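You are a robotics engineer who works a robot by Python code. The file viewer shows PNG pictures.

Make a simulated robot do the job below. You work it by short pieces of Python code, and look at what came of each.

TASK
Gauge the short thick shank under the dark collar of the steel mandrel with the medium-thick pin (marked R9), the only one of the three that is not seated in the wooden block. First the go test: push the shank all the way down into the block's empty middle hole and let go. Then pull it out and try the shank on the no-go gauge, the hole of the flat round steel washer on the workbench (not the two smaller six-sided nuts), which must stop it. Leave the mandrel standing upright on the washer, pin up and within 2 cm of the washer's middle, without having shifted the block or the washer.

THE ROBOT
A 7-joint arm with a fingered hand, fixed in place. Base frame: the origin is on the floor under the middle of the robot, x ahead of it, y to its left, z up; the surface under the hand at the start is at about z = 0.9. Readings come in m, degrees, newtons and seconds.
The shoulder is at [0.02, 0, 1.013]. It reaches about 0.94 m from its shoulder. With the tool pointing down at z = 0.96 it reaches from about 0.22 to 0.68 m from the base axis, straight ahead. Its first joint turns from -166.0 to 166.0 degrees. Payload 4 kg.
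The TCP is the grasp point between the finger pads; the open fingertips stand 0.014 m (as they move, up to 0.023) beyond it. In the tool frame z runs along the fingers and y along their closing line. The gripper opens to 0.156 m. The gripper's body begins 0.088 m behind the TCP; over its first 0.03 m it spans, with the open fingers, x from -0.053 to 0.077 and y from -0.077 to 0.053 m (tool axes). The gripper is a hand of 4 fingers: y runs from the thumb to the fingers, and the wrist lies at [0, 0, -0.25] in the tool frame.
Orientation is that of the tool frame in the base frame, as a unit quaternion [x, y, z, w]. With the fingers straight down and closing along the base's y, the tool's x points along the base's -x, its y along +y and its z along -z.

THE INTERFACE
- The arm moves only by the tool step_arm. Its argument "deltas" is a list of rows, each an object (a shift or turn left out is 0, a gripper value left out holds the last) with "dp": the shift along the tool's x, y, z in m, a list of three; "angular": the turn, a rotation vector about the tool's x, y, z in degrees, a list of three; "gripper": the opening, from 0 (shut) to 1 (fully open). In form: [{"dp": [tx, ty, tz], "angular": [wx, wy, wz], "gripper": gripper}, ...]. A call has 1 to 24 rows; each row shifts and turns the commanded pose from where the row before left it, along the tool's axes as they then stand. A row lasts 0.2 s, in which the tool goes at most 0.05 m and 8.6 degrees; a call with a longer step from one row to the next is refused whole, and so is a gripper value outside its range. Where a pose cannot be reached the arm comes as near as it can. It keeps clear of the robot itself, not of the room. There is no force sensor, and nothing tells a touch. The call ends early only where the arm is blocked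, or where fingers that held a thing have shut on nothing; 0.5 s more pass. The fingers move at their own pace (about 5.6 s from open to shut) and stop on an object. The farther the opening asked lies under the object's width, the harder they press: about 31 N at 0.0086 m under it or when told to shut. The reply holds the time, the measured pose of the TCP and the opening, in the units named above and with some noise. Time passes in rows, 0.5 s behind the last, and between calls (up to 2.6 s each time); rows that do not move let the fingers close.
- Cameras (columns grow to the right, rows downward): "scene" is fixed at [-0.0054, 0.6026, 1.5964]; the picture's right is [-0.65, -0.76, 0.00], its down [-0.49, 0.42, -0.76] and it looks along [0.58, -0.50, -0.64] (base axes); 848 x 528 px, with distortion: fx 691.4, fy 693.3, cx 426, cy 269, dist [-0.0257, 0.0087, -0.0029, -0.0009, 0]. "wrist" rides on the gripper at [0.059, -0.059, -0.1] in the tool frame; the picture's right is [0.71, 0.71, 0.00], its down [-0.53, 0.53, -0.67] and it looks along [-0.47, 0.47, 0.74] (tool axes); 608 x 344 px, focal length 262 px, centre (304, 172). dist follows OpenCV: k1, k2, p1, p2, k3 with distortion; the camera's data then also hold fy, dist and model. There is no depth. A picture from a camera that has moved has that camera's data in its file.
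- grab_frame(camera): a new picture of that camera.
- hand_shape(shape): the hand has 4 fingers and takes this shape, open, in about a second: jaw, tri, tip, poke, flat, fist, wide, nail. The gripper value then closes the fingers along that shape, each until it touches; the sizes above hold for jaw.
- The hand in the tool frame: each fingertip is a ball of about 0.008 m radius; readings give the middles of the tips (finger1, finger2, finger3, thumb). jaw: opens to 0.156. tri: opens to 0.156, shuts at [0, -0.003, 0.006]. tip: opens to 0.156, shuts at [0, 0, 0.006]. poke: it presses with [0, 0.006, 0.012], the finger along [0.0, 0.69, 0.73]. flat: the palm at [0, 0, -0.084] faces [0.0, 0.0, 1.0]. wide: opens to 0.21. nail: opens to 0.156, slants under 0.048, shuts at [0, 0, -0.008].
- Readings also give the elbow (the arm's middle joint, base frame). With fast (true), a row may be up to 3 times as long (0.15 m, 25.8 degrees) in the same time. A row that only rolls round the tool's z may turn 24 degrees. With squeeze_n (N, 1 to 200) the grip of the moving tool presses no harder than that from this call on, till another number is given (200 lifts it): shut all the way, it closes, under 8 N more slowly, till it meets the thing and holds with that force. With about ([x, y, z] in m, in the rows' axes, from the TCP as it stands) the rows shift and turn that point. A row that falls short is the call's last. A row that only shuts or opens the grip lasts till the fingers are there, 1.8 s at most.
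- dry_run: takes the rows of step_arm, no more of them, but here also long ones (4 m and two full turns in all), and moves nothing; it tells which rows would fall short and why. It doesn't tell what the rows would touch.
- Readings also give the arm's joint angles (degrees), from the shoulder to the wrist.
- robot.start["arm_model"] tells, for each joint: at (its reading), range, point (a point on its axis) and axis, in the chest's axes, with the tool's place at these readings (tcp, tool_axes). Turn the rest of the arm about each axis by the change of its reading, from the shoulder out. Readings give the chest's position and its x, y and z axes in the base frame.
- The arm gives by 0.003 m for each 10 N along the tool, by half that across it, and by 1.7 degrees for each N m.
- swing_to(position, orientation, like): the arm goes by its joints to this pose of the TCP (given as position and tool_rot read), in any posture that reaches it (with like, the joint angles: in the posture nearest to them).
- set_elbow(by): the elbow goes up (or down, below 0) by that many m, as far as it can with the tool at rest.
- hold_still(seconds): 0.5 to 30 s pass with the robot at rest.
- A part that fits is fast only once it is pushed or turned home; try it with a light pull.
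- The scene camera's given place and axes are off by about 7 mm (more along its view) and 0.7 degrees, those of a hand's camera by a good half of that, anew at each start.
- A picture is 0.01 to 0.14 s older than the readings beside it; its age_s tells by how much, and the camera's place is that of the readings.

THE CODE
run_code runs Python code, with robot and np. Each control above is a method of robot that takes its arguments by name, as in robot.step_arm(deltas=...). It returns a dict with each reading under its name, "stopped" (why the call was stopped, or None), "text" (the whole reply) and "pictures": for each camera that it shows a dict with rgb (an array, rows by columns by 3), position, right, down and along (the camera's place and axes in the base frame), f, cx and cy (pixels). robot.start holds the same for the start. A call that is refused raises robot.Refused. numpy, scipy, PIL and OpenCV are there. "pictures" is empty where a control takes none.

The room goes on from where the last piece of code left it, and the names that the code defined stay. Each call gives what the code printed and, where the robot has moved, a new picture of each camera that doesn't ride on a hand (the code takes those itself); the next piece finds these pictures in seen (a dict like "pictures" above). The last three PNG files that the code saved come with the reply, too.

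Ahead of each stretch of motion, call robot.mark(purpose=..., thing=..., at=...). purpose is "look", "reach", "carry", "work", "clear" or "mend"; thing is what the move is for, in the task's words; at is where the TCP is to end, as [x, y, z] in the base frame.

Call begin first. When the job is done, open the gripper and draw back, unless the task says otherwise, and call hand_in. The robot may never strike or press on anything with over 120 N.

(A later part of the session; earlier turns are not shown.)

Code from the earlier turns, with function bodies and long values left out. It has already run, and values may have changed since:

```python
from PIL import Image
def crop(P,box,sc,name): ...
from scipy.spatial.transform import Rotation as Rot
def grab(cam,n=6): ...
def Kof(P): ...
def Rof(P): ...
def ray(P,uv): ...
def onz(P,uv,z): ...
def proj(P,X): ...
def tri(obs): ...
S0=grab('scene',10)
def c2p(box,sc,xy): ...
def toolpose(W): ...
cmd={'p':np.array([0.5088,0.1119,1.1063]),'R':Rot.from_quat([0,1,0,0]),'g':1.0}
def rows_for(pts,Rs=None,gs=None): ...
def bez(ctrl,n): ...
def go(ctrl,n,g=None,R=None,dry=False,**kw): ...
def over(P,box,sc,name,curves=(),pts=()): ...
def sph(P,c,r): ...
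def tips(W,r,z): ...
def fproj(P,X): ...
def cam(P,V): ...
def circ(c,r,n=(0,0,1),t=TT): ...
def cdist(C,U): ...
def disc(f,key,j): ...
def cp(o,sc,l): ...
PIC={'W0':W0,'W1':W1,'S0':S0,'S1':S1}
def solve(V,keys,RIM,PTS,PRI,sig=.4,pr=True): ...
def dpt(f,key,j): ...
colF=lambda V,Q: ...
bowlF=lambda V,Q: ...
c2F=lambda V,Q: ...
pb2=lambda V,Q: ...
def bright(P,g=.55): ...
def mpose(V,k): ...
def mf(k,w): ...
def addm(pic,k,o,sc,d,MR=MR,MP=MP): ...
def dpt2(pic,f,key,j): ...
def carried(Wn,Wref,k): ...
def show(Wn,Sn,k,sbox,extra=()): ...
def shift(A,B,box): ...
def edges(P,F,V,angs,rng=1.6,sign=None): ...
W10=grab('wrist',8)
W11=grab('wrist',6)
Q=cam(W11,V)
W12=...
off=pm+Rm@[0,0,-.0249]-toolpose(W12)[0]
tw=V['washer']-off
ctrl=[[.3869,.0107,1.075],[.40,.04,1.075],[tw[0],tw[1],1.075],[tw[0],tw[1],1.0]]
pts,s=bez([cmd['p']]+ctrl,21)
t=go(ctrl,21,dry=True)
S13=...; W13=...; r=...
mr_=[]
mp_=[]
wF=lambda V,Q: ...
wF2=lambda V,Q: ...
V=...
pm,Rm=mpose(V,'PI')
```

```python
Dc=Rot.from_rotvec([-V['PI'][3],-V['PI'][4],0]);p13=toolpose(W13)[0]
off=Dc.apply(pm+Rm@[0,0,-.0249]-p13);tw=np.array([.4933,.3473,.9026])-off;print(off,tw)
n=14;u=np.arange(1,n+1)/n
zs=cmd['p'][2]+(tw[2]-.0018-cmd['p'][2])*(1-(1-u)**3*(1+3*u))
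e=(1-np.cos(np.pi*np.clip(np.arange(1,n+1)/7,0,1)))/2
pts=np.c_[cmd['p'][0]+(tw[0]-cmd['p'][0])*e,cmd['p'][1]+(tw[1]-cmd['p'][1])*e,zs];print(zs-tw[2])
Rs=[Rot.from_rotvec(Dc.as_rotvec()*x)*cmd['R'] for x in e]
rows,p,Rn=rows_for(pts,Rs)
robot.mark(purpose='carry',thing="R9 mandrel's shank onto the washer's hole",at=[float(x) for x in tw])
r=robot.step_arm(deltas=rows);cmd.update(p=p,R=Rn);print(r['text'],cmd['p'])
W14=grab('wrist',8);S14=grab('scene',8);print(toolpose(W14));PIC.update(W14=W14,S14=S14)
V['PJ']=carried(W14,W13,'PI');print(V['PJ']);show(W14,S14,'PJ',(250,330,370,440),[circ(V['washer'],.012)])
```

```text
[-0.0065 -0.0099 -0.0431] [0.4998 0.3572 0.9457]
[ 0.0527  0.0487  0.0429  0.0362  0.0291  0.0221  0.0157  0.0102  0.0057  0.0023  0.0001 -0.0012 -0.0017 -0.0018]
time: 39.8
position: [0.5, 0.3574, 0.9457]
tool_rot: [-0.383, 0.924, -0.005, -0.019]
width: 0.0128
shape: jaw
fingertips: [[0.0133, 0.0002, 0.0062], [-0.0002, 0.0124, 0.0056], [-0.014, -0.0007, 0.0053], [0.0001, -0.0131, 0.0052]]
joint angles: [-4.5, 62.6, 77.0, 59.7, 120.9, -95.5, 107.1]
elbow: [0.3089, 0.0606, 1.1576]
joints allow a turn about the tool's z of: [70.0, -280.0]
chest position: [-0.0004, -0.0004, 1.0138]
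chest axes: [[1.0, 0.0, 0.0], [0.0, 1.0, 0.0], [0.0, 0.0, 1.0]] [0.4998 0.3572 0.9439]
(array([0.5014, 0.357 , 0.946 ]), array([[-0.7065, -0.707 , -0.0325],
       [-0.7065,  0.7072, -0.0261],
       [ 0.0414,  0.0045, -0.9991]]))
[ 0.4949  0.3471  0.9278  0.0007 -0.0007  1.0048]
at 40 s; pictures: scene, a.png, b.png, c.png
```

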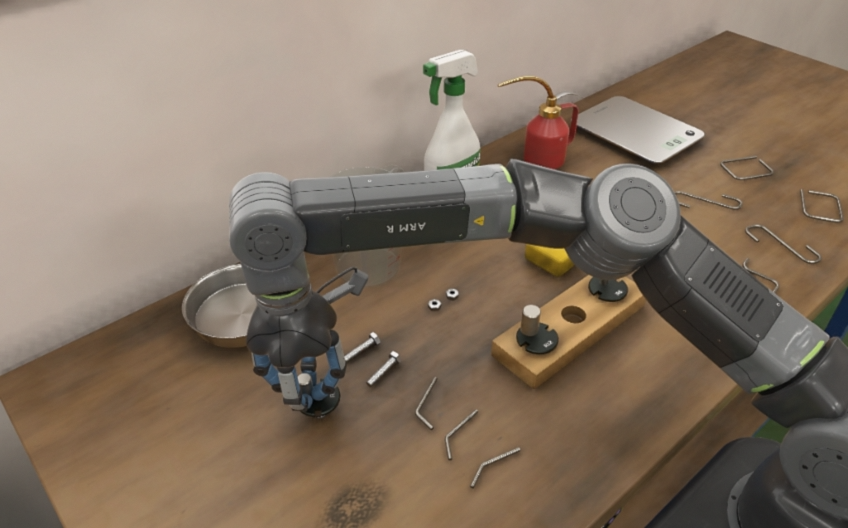

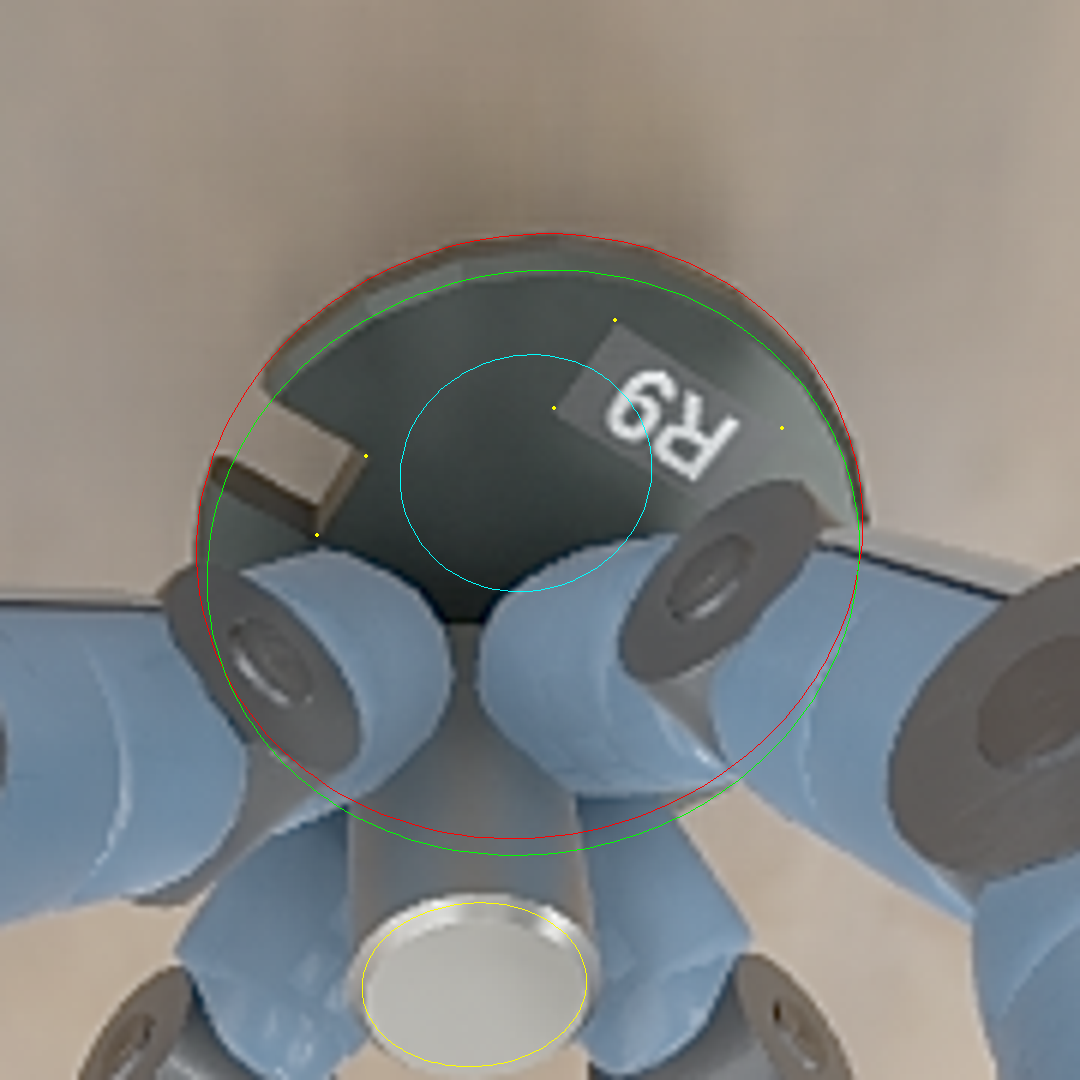

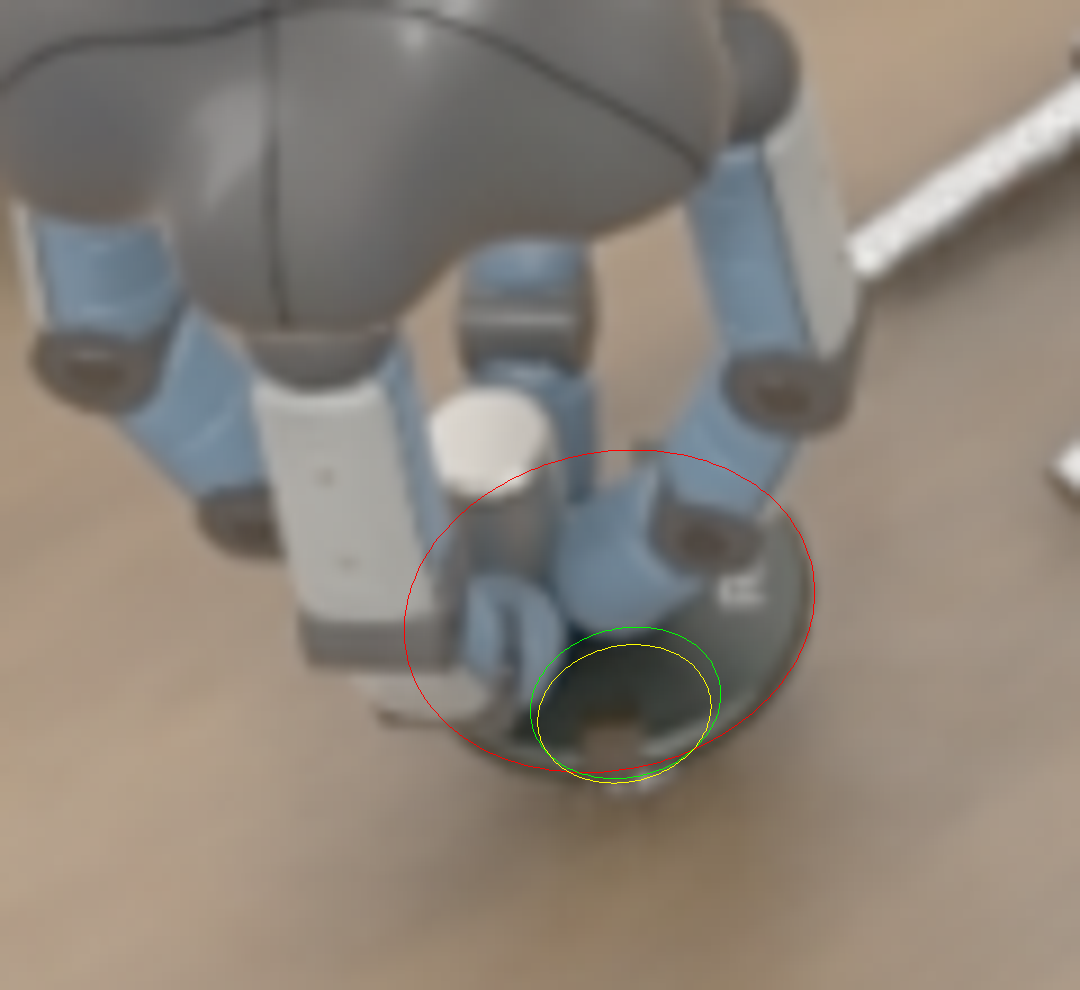

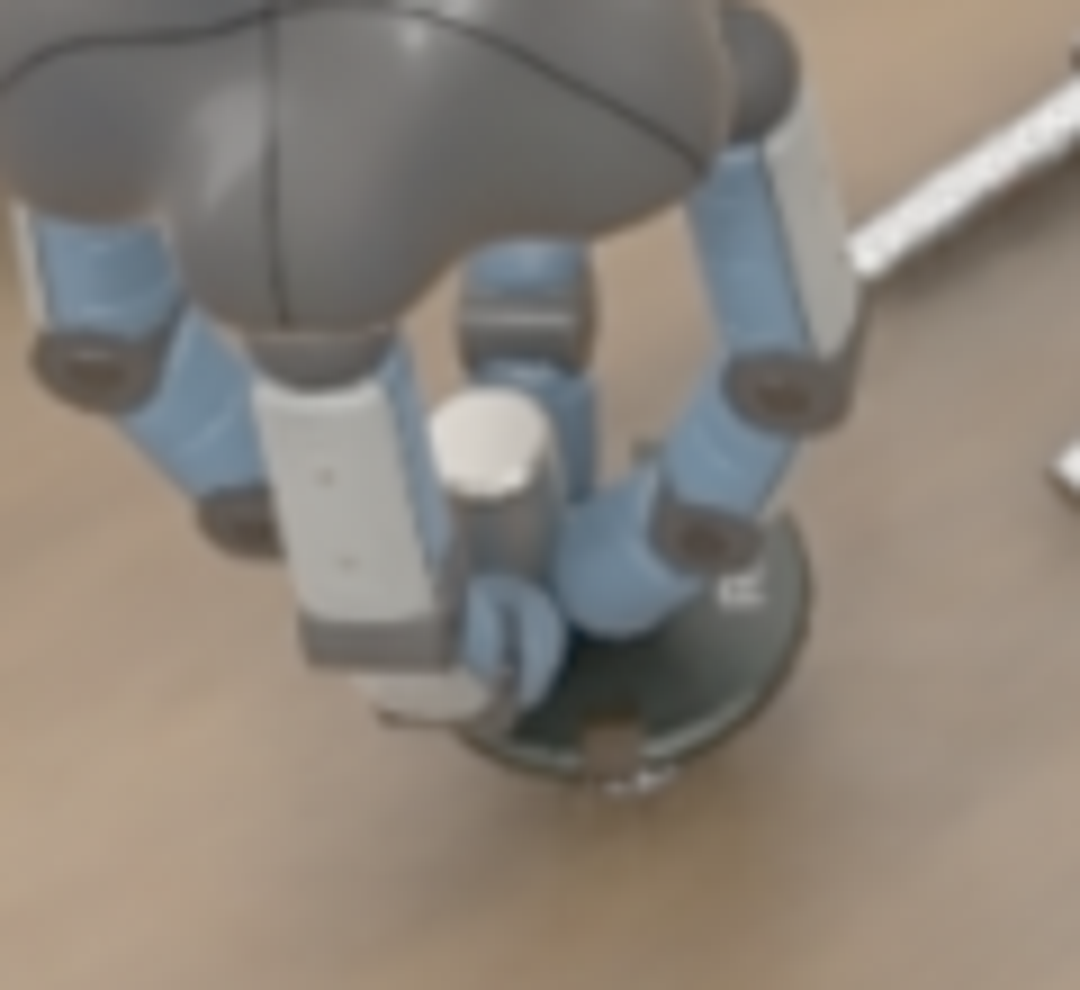

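```python
robot.mark(purpose='clear',thing="let go of the R9 mandrel on the washer",at=[.485,.30,1.09])
p0=cmd['p'].copy()
rows,p,Rn=rows_for([p0+[0,0,z] for z in(.0004,.001,.0016,.002,.002,.002)],None,[.08,.13,.18,.24,.3,.36]);rows[-1]={'gripper':.36}
r=robot.step_arm(deltas=rows);cmd.update(p=p,g=.36);print(r['text'])
W15=grab('wrist',8);S15=grab('scene',8);print(toolpose(W15));PIC.update(W15=W15,S15=S15)
show(W15,S15,'PJ',(250,330,370,440),[circ(V['washer'],.012)])
```

```text
time: 42.9
position: [0.5, 0.3574, 0.9455]
tool_rot: [-0.383, 0.924, -0.005, -0.019]
width: 0.0551
shape: jaw
fingertips: [[0.0363, 0.0003, 0.0057], [0.0002, 0.0363, 0.0066], [-0.0367, 0.0005, 0.0061], [0.0006, -0.0357, 0.0081]]
joint angles: [-4.5, 62.6, 76.9, 59.7, 120.9, -95.5, 107.1]
elbow: [0.3089, 0.0606, 1.1576]
joints allow a turn about the tool's z of: [70.0, -280.0]
chest position: [-0.0004, -0.0004, 1.0138]
chest axes: [[1.0, 0.0, 0.0], [0.0, 1.0, 0.0], [0.0, 0.0, 1.0]]
(array([0.5014, 0.357 , 0.9458]), array([[-0.7067, -0.7068, -0.033 ],
       [-0.7063,  0.7074, -0.0259],
       [ 0.0416,  0.005 , -0.9991]]))
at 43 s; pictures: scene, a.png, b.png, c.png
```

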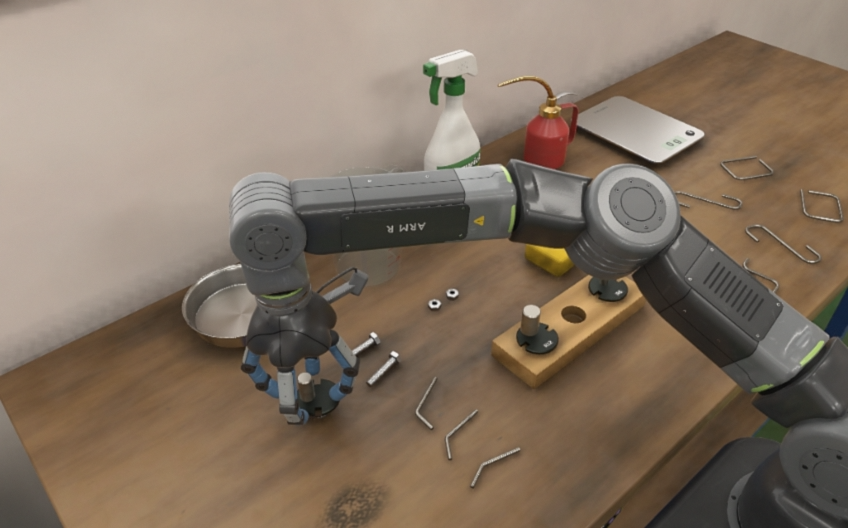

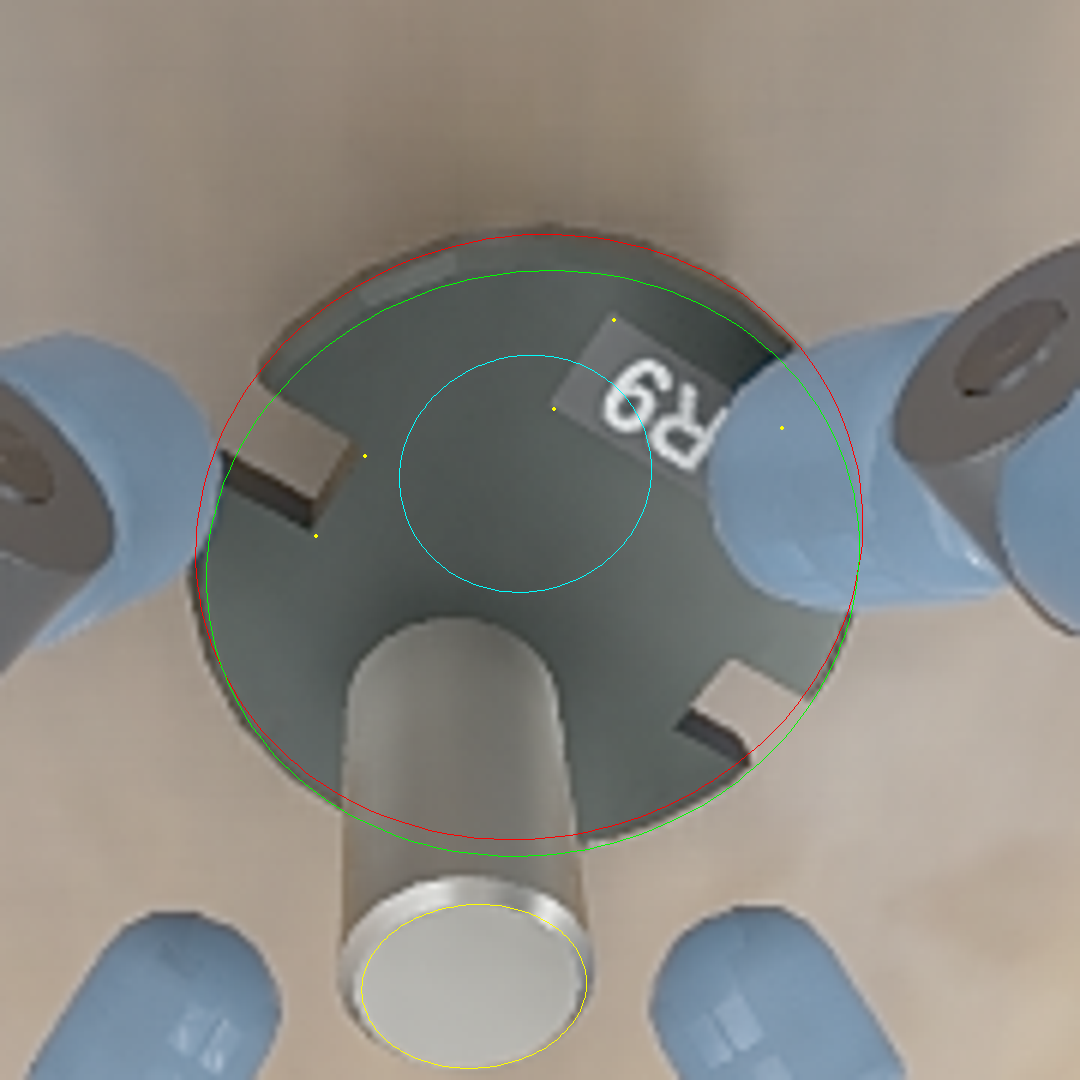

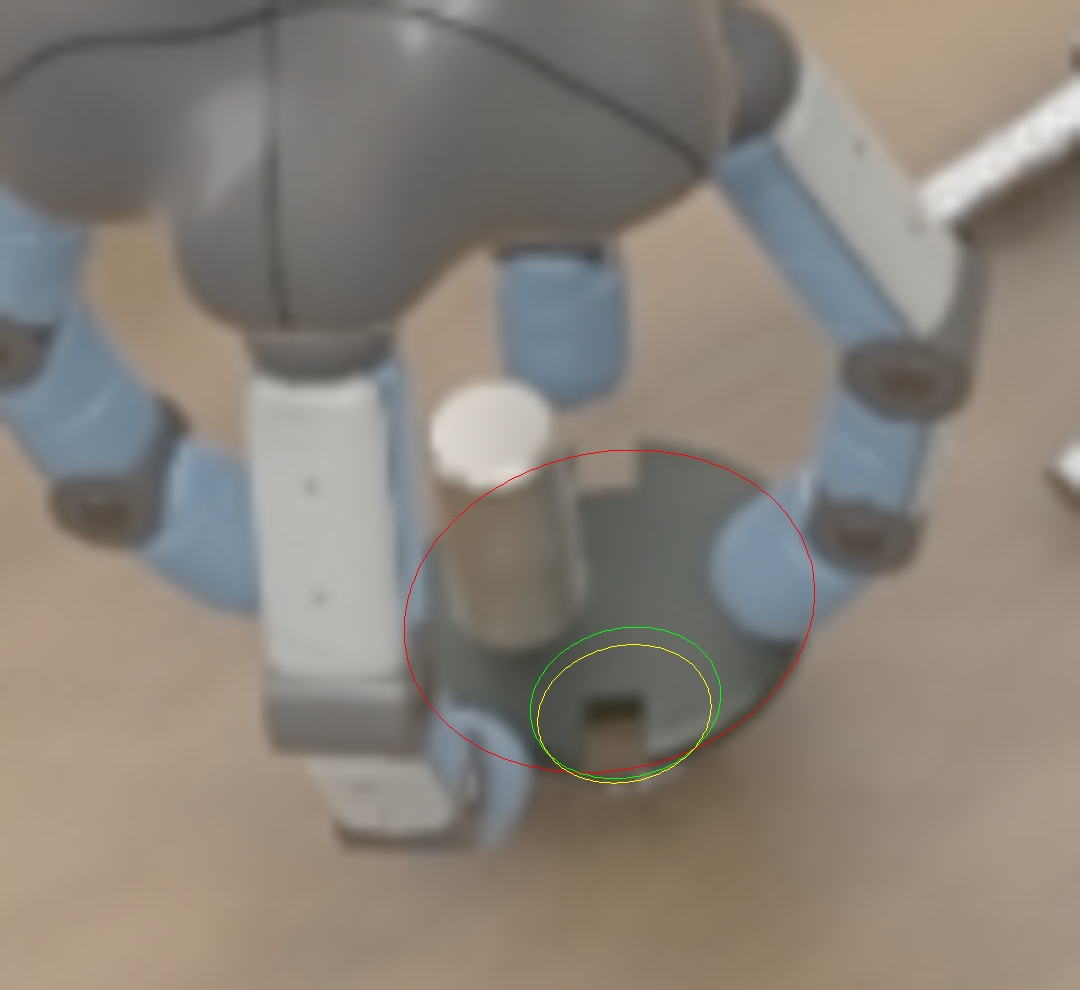

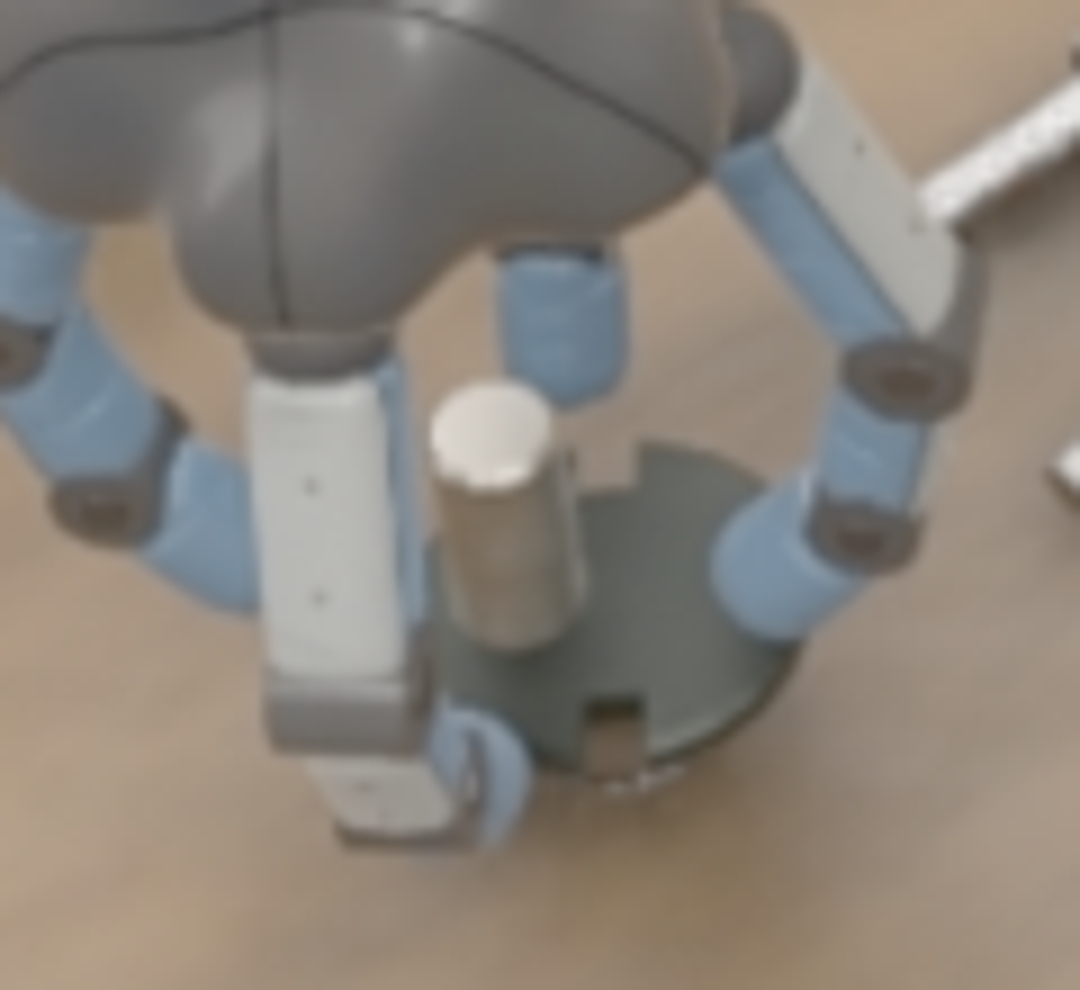

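```python
p0=cmd['p'].copy()
ctrl=[[p0[0],p0[1],1.04],[p0[0],p0[1],1.075],[.49,.23,1.075]]
t=go(ctrl,17,g=1.0,dry=True);print(t)
if t.startswith('every'):
    robot.mark(purpose='clear',thing="draw back from the R9 mandrel",at=[.49,.23,1.075])
    r=go(ctrl,17,g=1.0)
    W16=grab('wrist',10);S16=grab('scene',10);print(toolpose(W16));PIC.update(W16=W16,S16=S16)
    Q=cam(W16,V);c=fproj(Q,V['PJ'][:3])[0].astype(int);box=(c[0]-45,c[1]-45,c[0]+45,c[1]+55);print(box)
    over(bright(Q),box,10,'a.png',[fproj(Q,circ(V['washer'],.012))])
    over(bright(S16),(280,360,360,430),12,'b.png')
    Image.fromarray(np.clip(np.abs(S16['avg']-S0['avg'])*3,0,255).astype(np.uint8)).save('c.png')
```

```text
every row is in reach
fingertips at the last pose, as now bent (base frame): [[0.464, 0.205, 1.07], [0.464, 0.256, 1.068], [0.515, 0.256, 1.068], [0.515, 0.205, 1.068]]
time: 46.9
position: [0.49, 0.2304, 1.0762]
tool_rot: [-0.383, 0.924, -0.005, -0.019]
width: 0.1557
shape: jaw
fingertips: [[0.0854, -0.0007, 0.006], [0.0004, 0.0878, 0.0072], [-0.086, 0.0004, 0.0047], [-0.0012, -0.0858, 0.0073]]
joint angles: [15.5, 49.9, 87.3, 66.4, 129.1, -105.2, 99.7]
elbow: [0.2695, -0.031, 1.2211]
joints allow a turn about the tool's z of: [80.0, -270.0]
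chest position: [-0.0004, -0.0004, 1.0138]
chest axes: [[1.0, 0.0, 0.0], [0.0, 1.0, 0.0], [0.0, 0.0, 1.0]]
(array([0.4903, 0.2309, 1.0767]), array([[-0.7062, -0.7073, -0.0309],
       [-0.7069,  0.7069, -0.0256],
       [ 0.04  ,  0.0037, -0.9992]]))
(np.int64(253), np.int64(114), np.int64(343), np.int64(214))
at 47 s; pictures: scene, a.png, b.png, c.png
```

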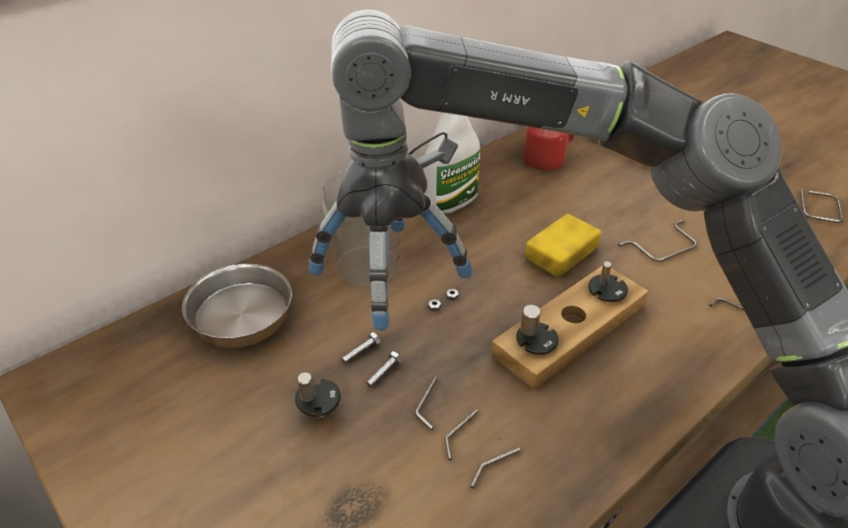

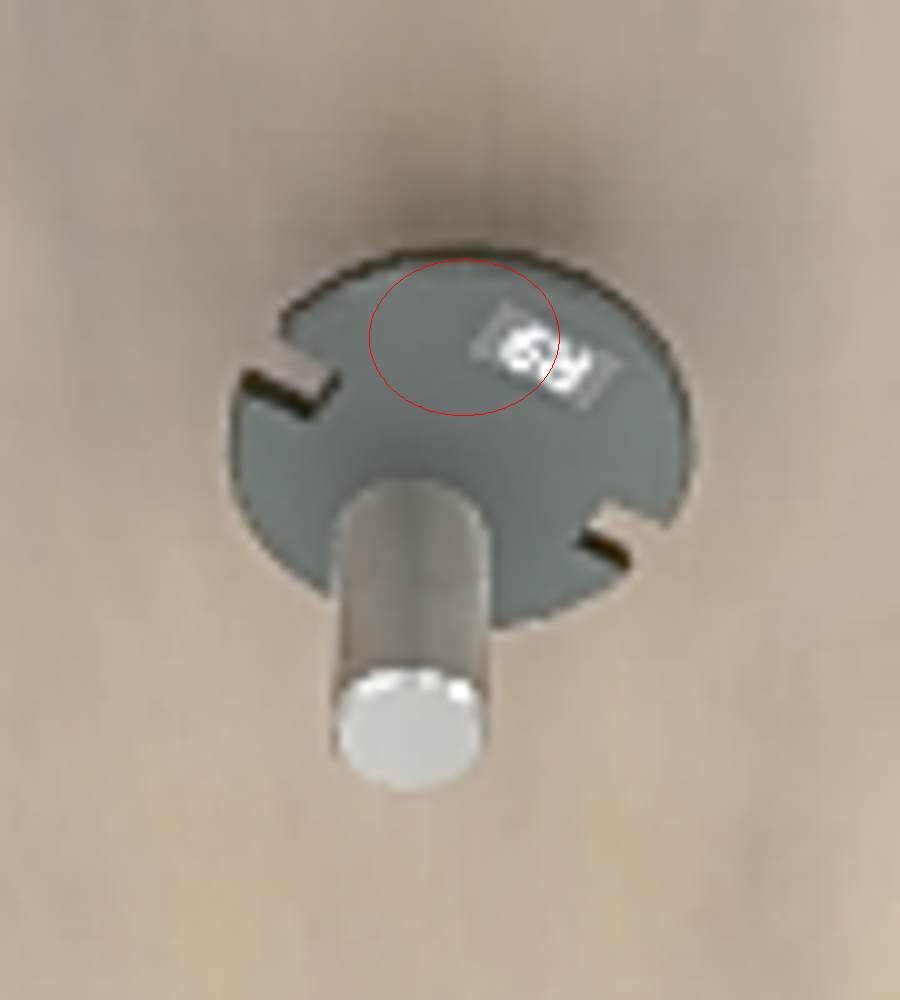

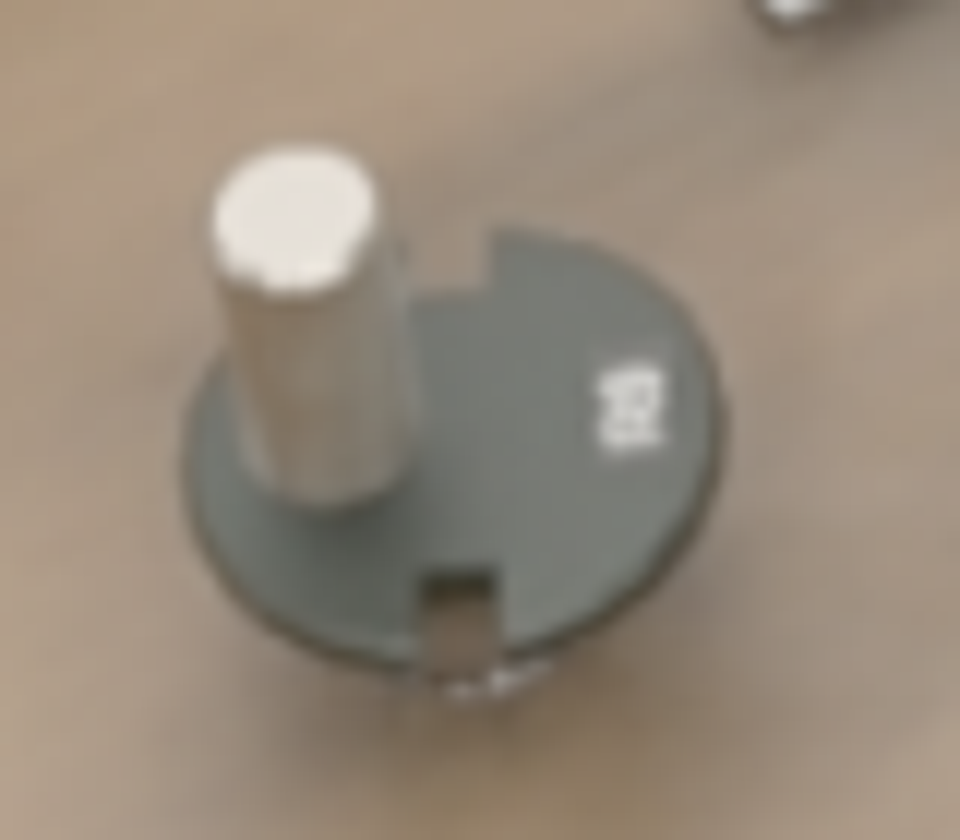

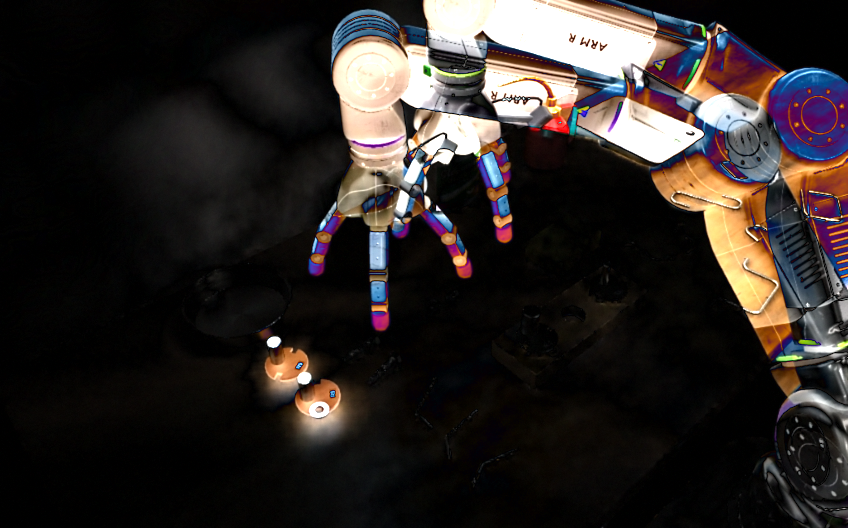

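```python
mr_=[];mp_=[];V['PK']=V['PJ'].copy()
addm('W16','PK',(253,114),10,{'o-':(503,300),'o+':(622,361),'i+':(587,410),'i-':(468,347),'n+-':(308,418),'n++':(578,541),'ptc':(411,735),'far':[(240,500),(275,565),(325,600),(500,630),(570,612),(625,572),(690,480)],'near':[(285,315),(360,262),(465,242),(570,265),(650,330),(692,420)]},mr_,mp_)
addm('S16','PK',(280,360),12,{'ptc':(294,213),'lc':(632,407),'near':[(182,480),(220,580),(310,652),(400,672),(560,650),(670,570),(727,440)]},mr_,mp_)
V=solve(V,['PK'],mr_,mp_,[])
print('offset mm',1e3*(V['PK'][:2]-V['washer'][:2]),'raised mm',1e3*(V['PK'][2]-V['zc'][0]),'tilt',np.degrees(V['PK'][3:5]))
for box in((505,355,560,392),(625,280,655,312),(180,262,262,345)):print(shift(S0,S16,box))
```

```text
PK [ 0.4944  0.3476  0.9286  0.0045 -0.0106  1.0051] +- [0.0002 0.0002 0.0003 0.0104 0.0128 0.0149]
rms [0.25, 0.39, 0.34, 0.18, 0.26, 0.39, 0.13, 0.44, 0.34, 0.27, 0.24, 0.16]
offset mm [ 0.5996 -0.6793] raised mm 3.683305195602893 tilt [ 0.2593 -0.6083]
(array([0, 0]), 0.9982336163520813)
(array([0, 0]), 0.9980098009109497)
(array([0, 0]), 0.9976632595062256)
at 47 s; pictures: none, as the robot has not moved
```

Request:
hand_in()

```text
Handed in.
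```

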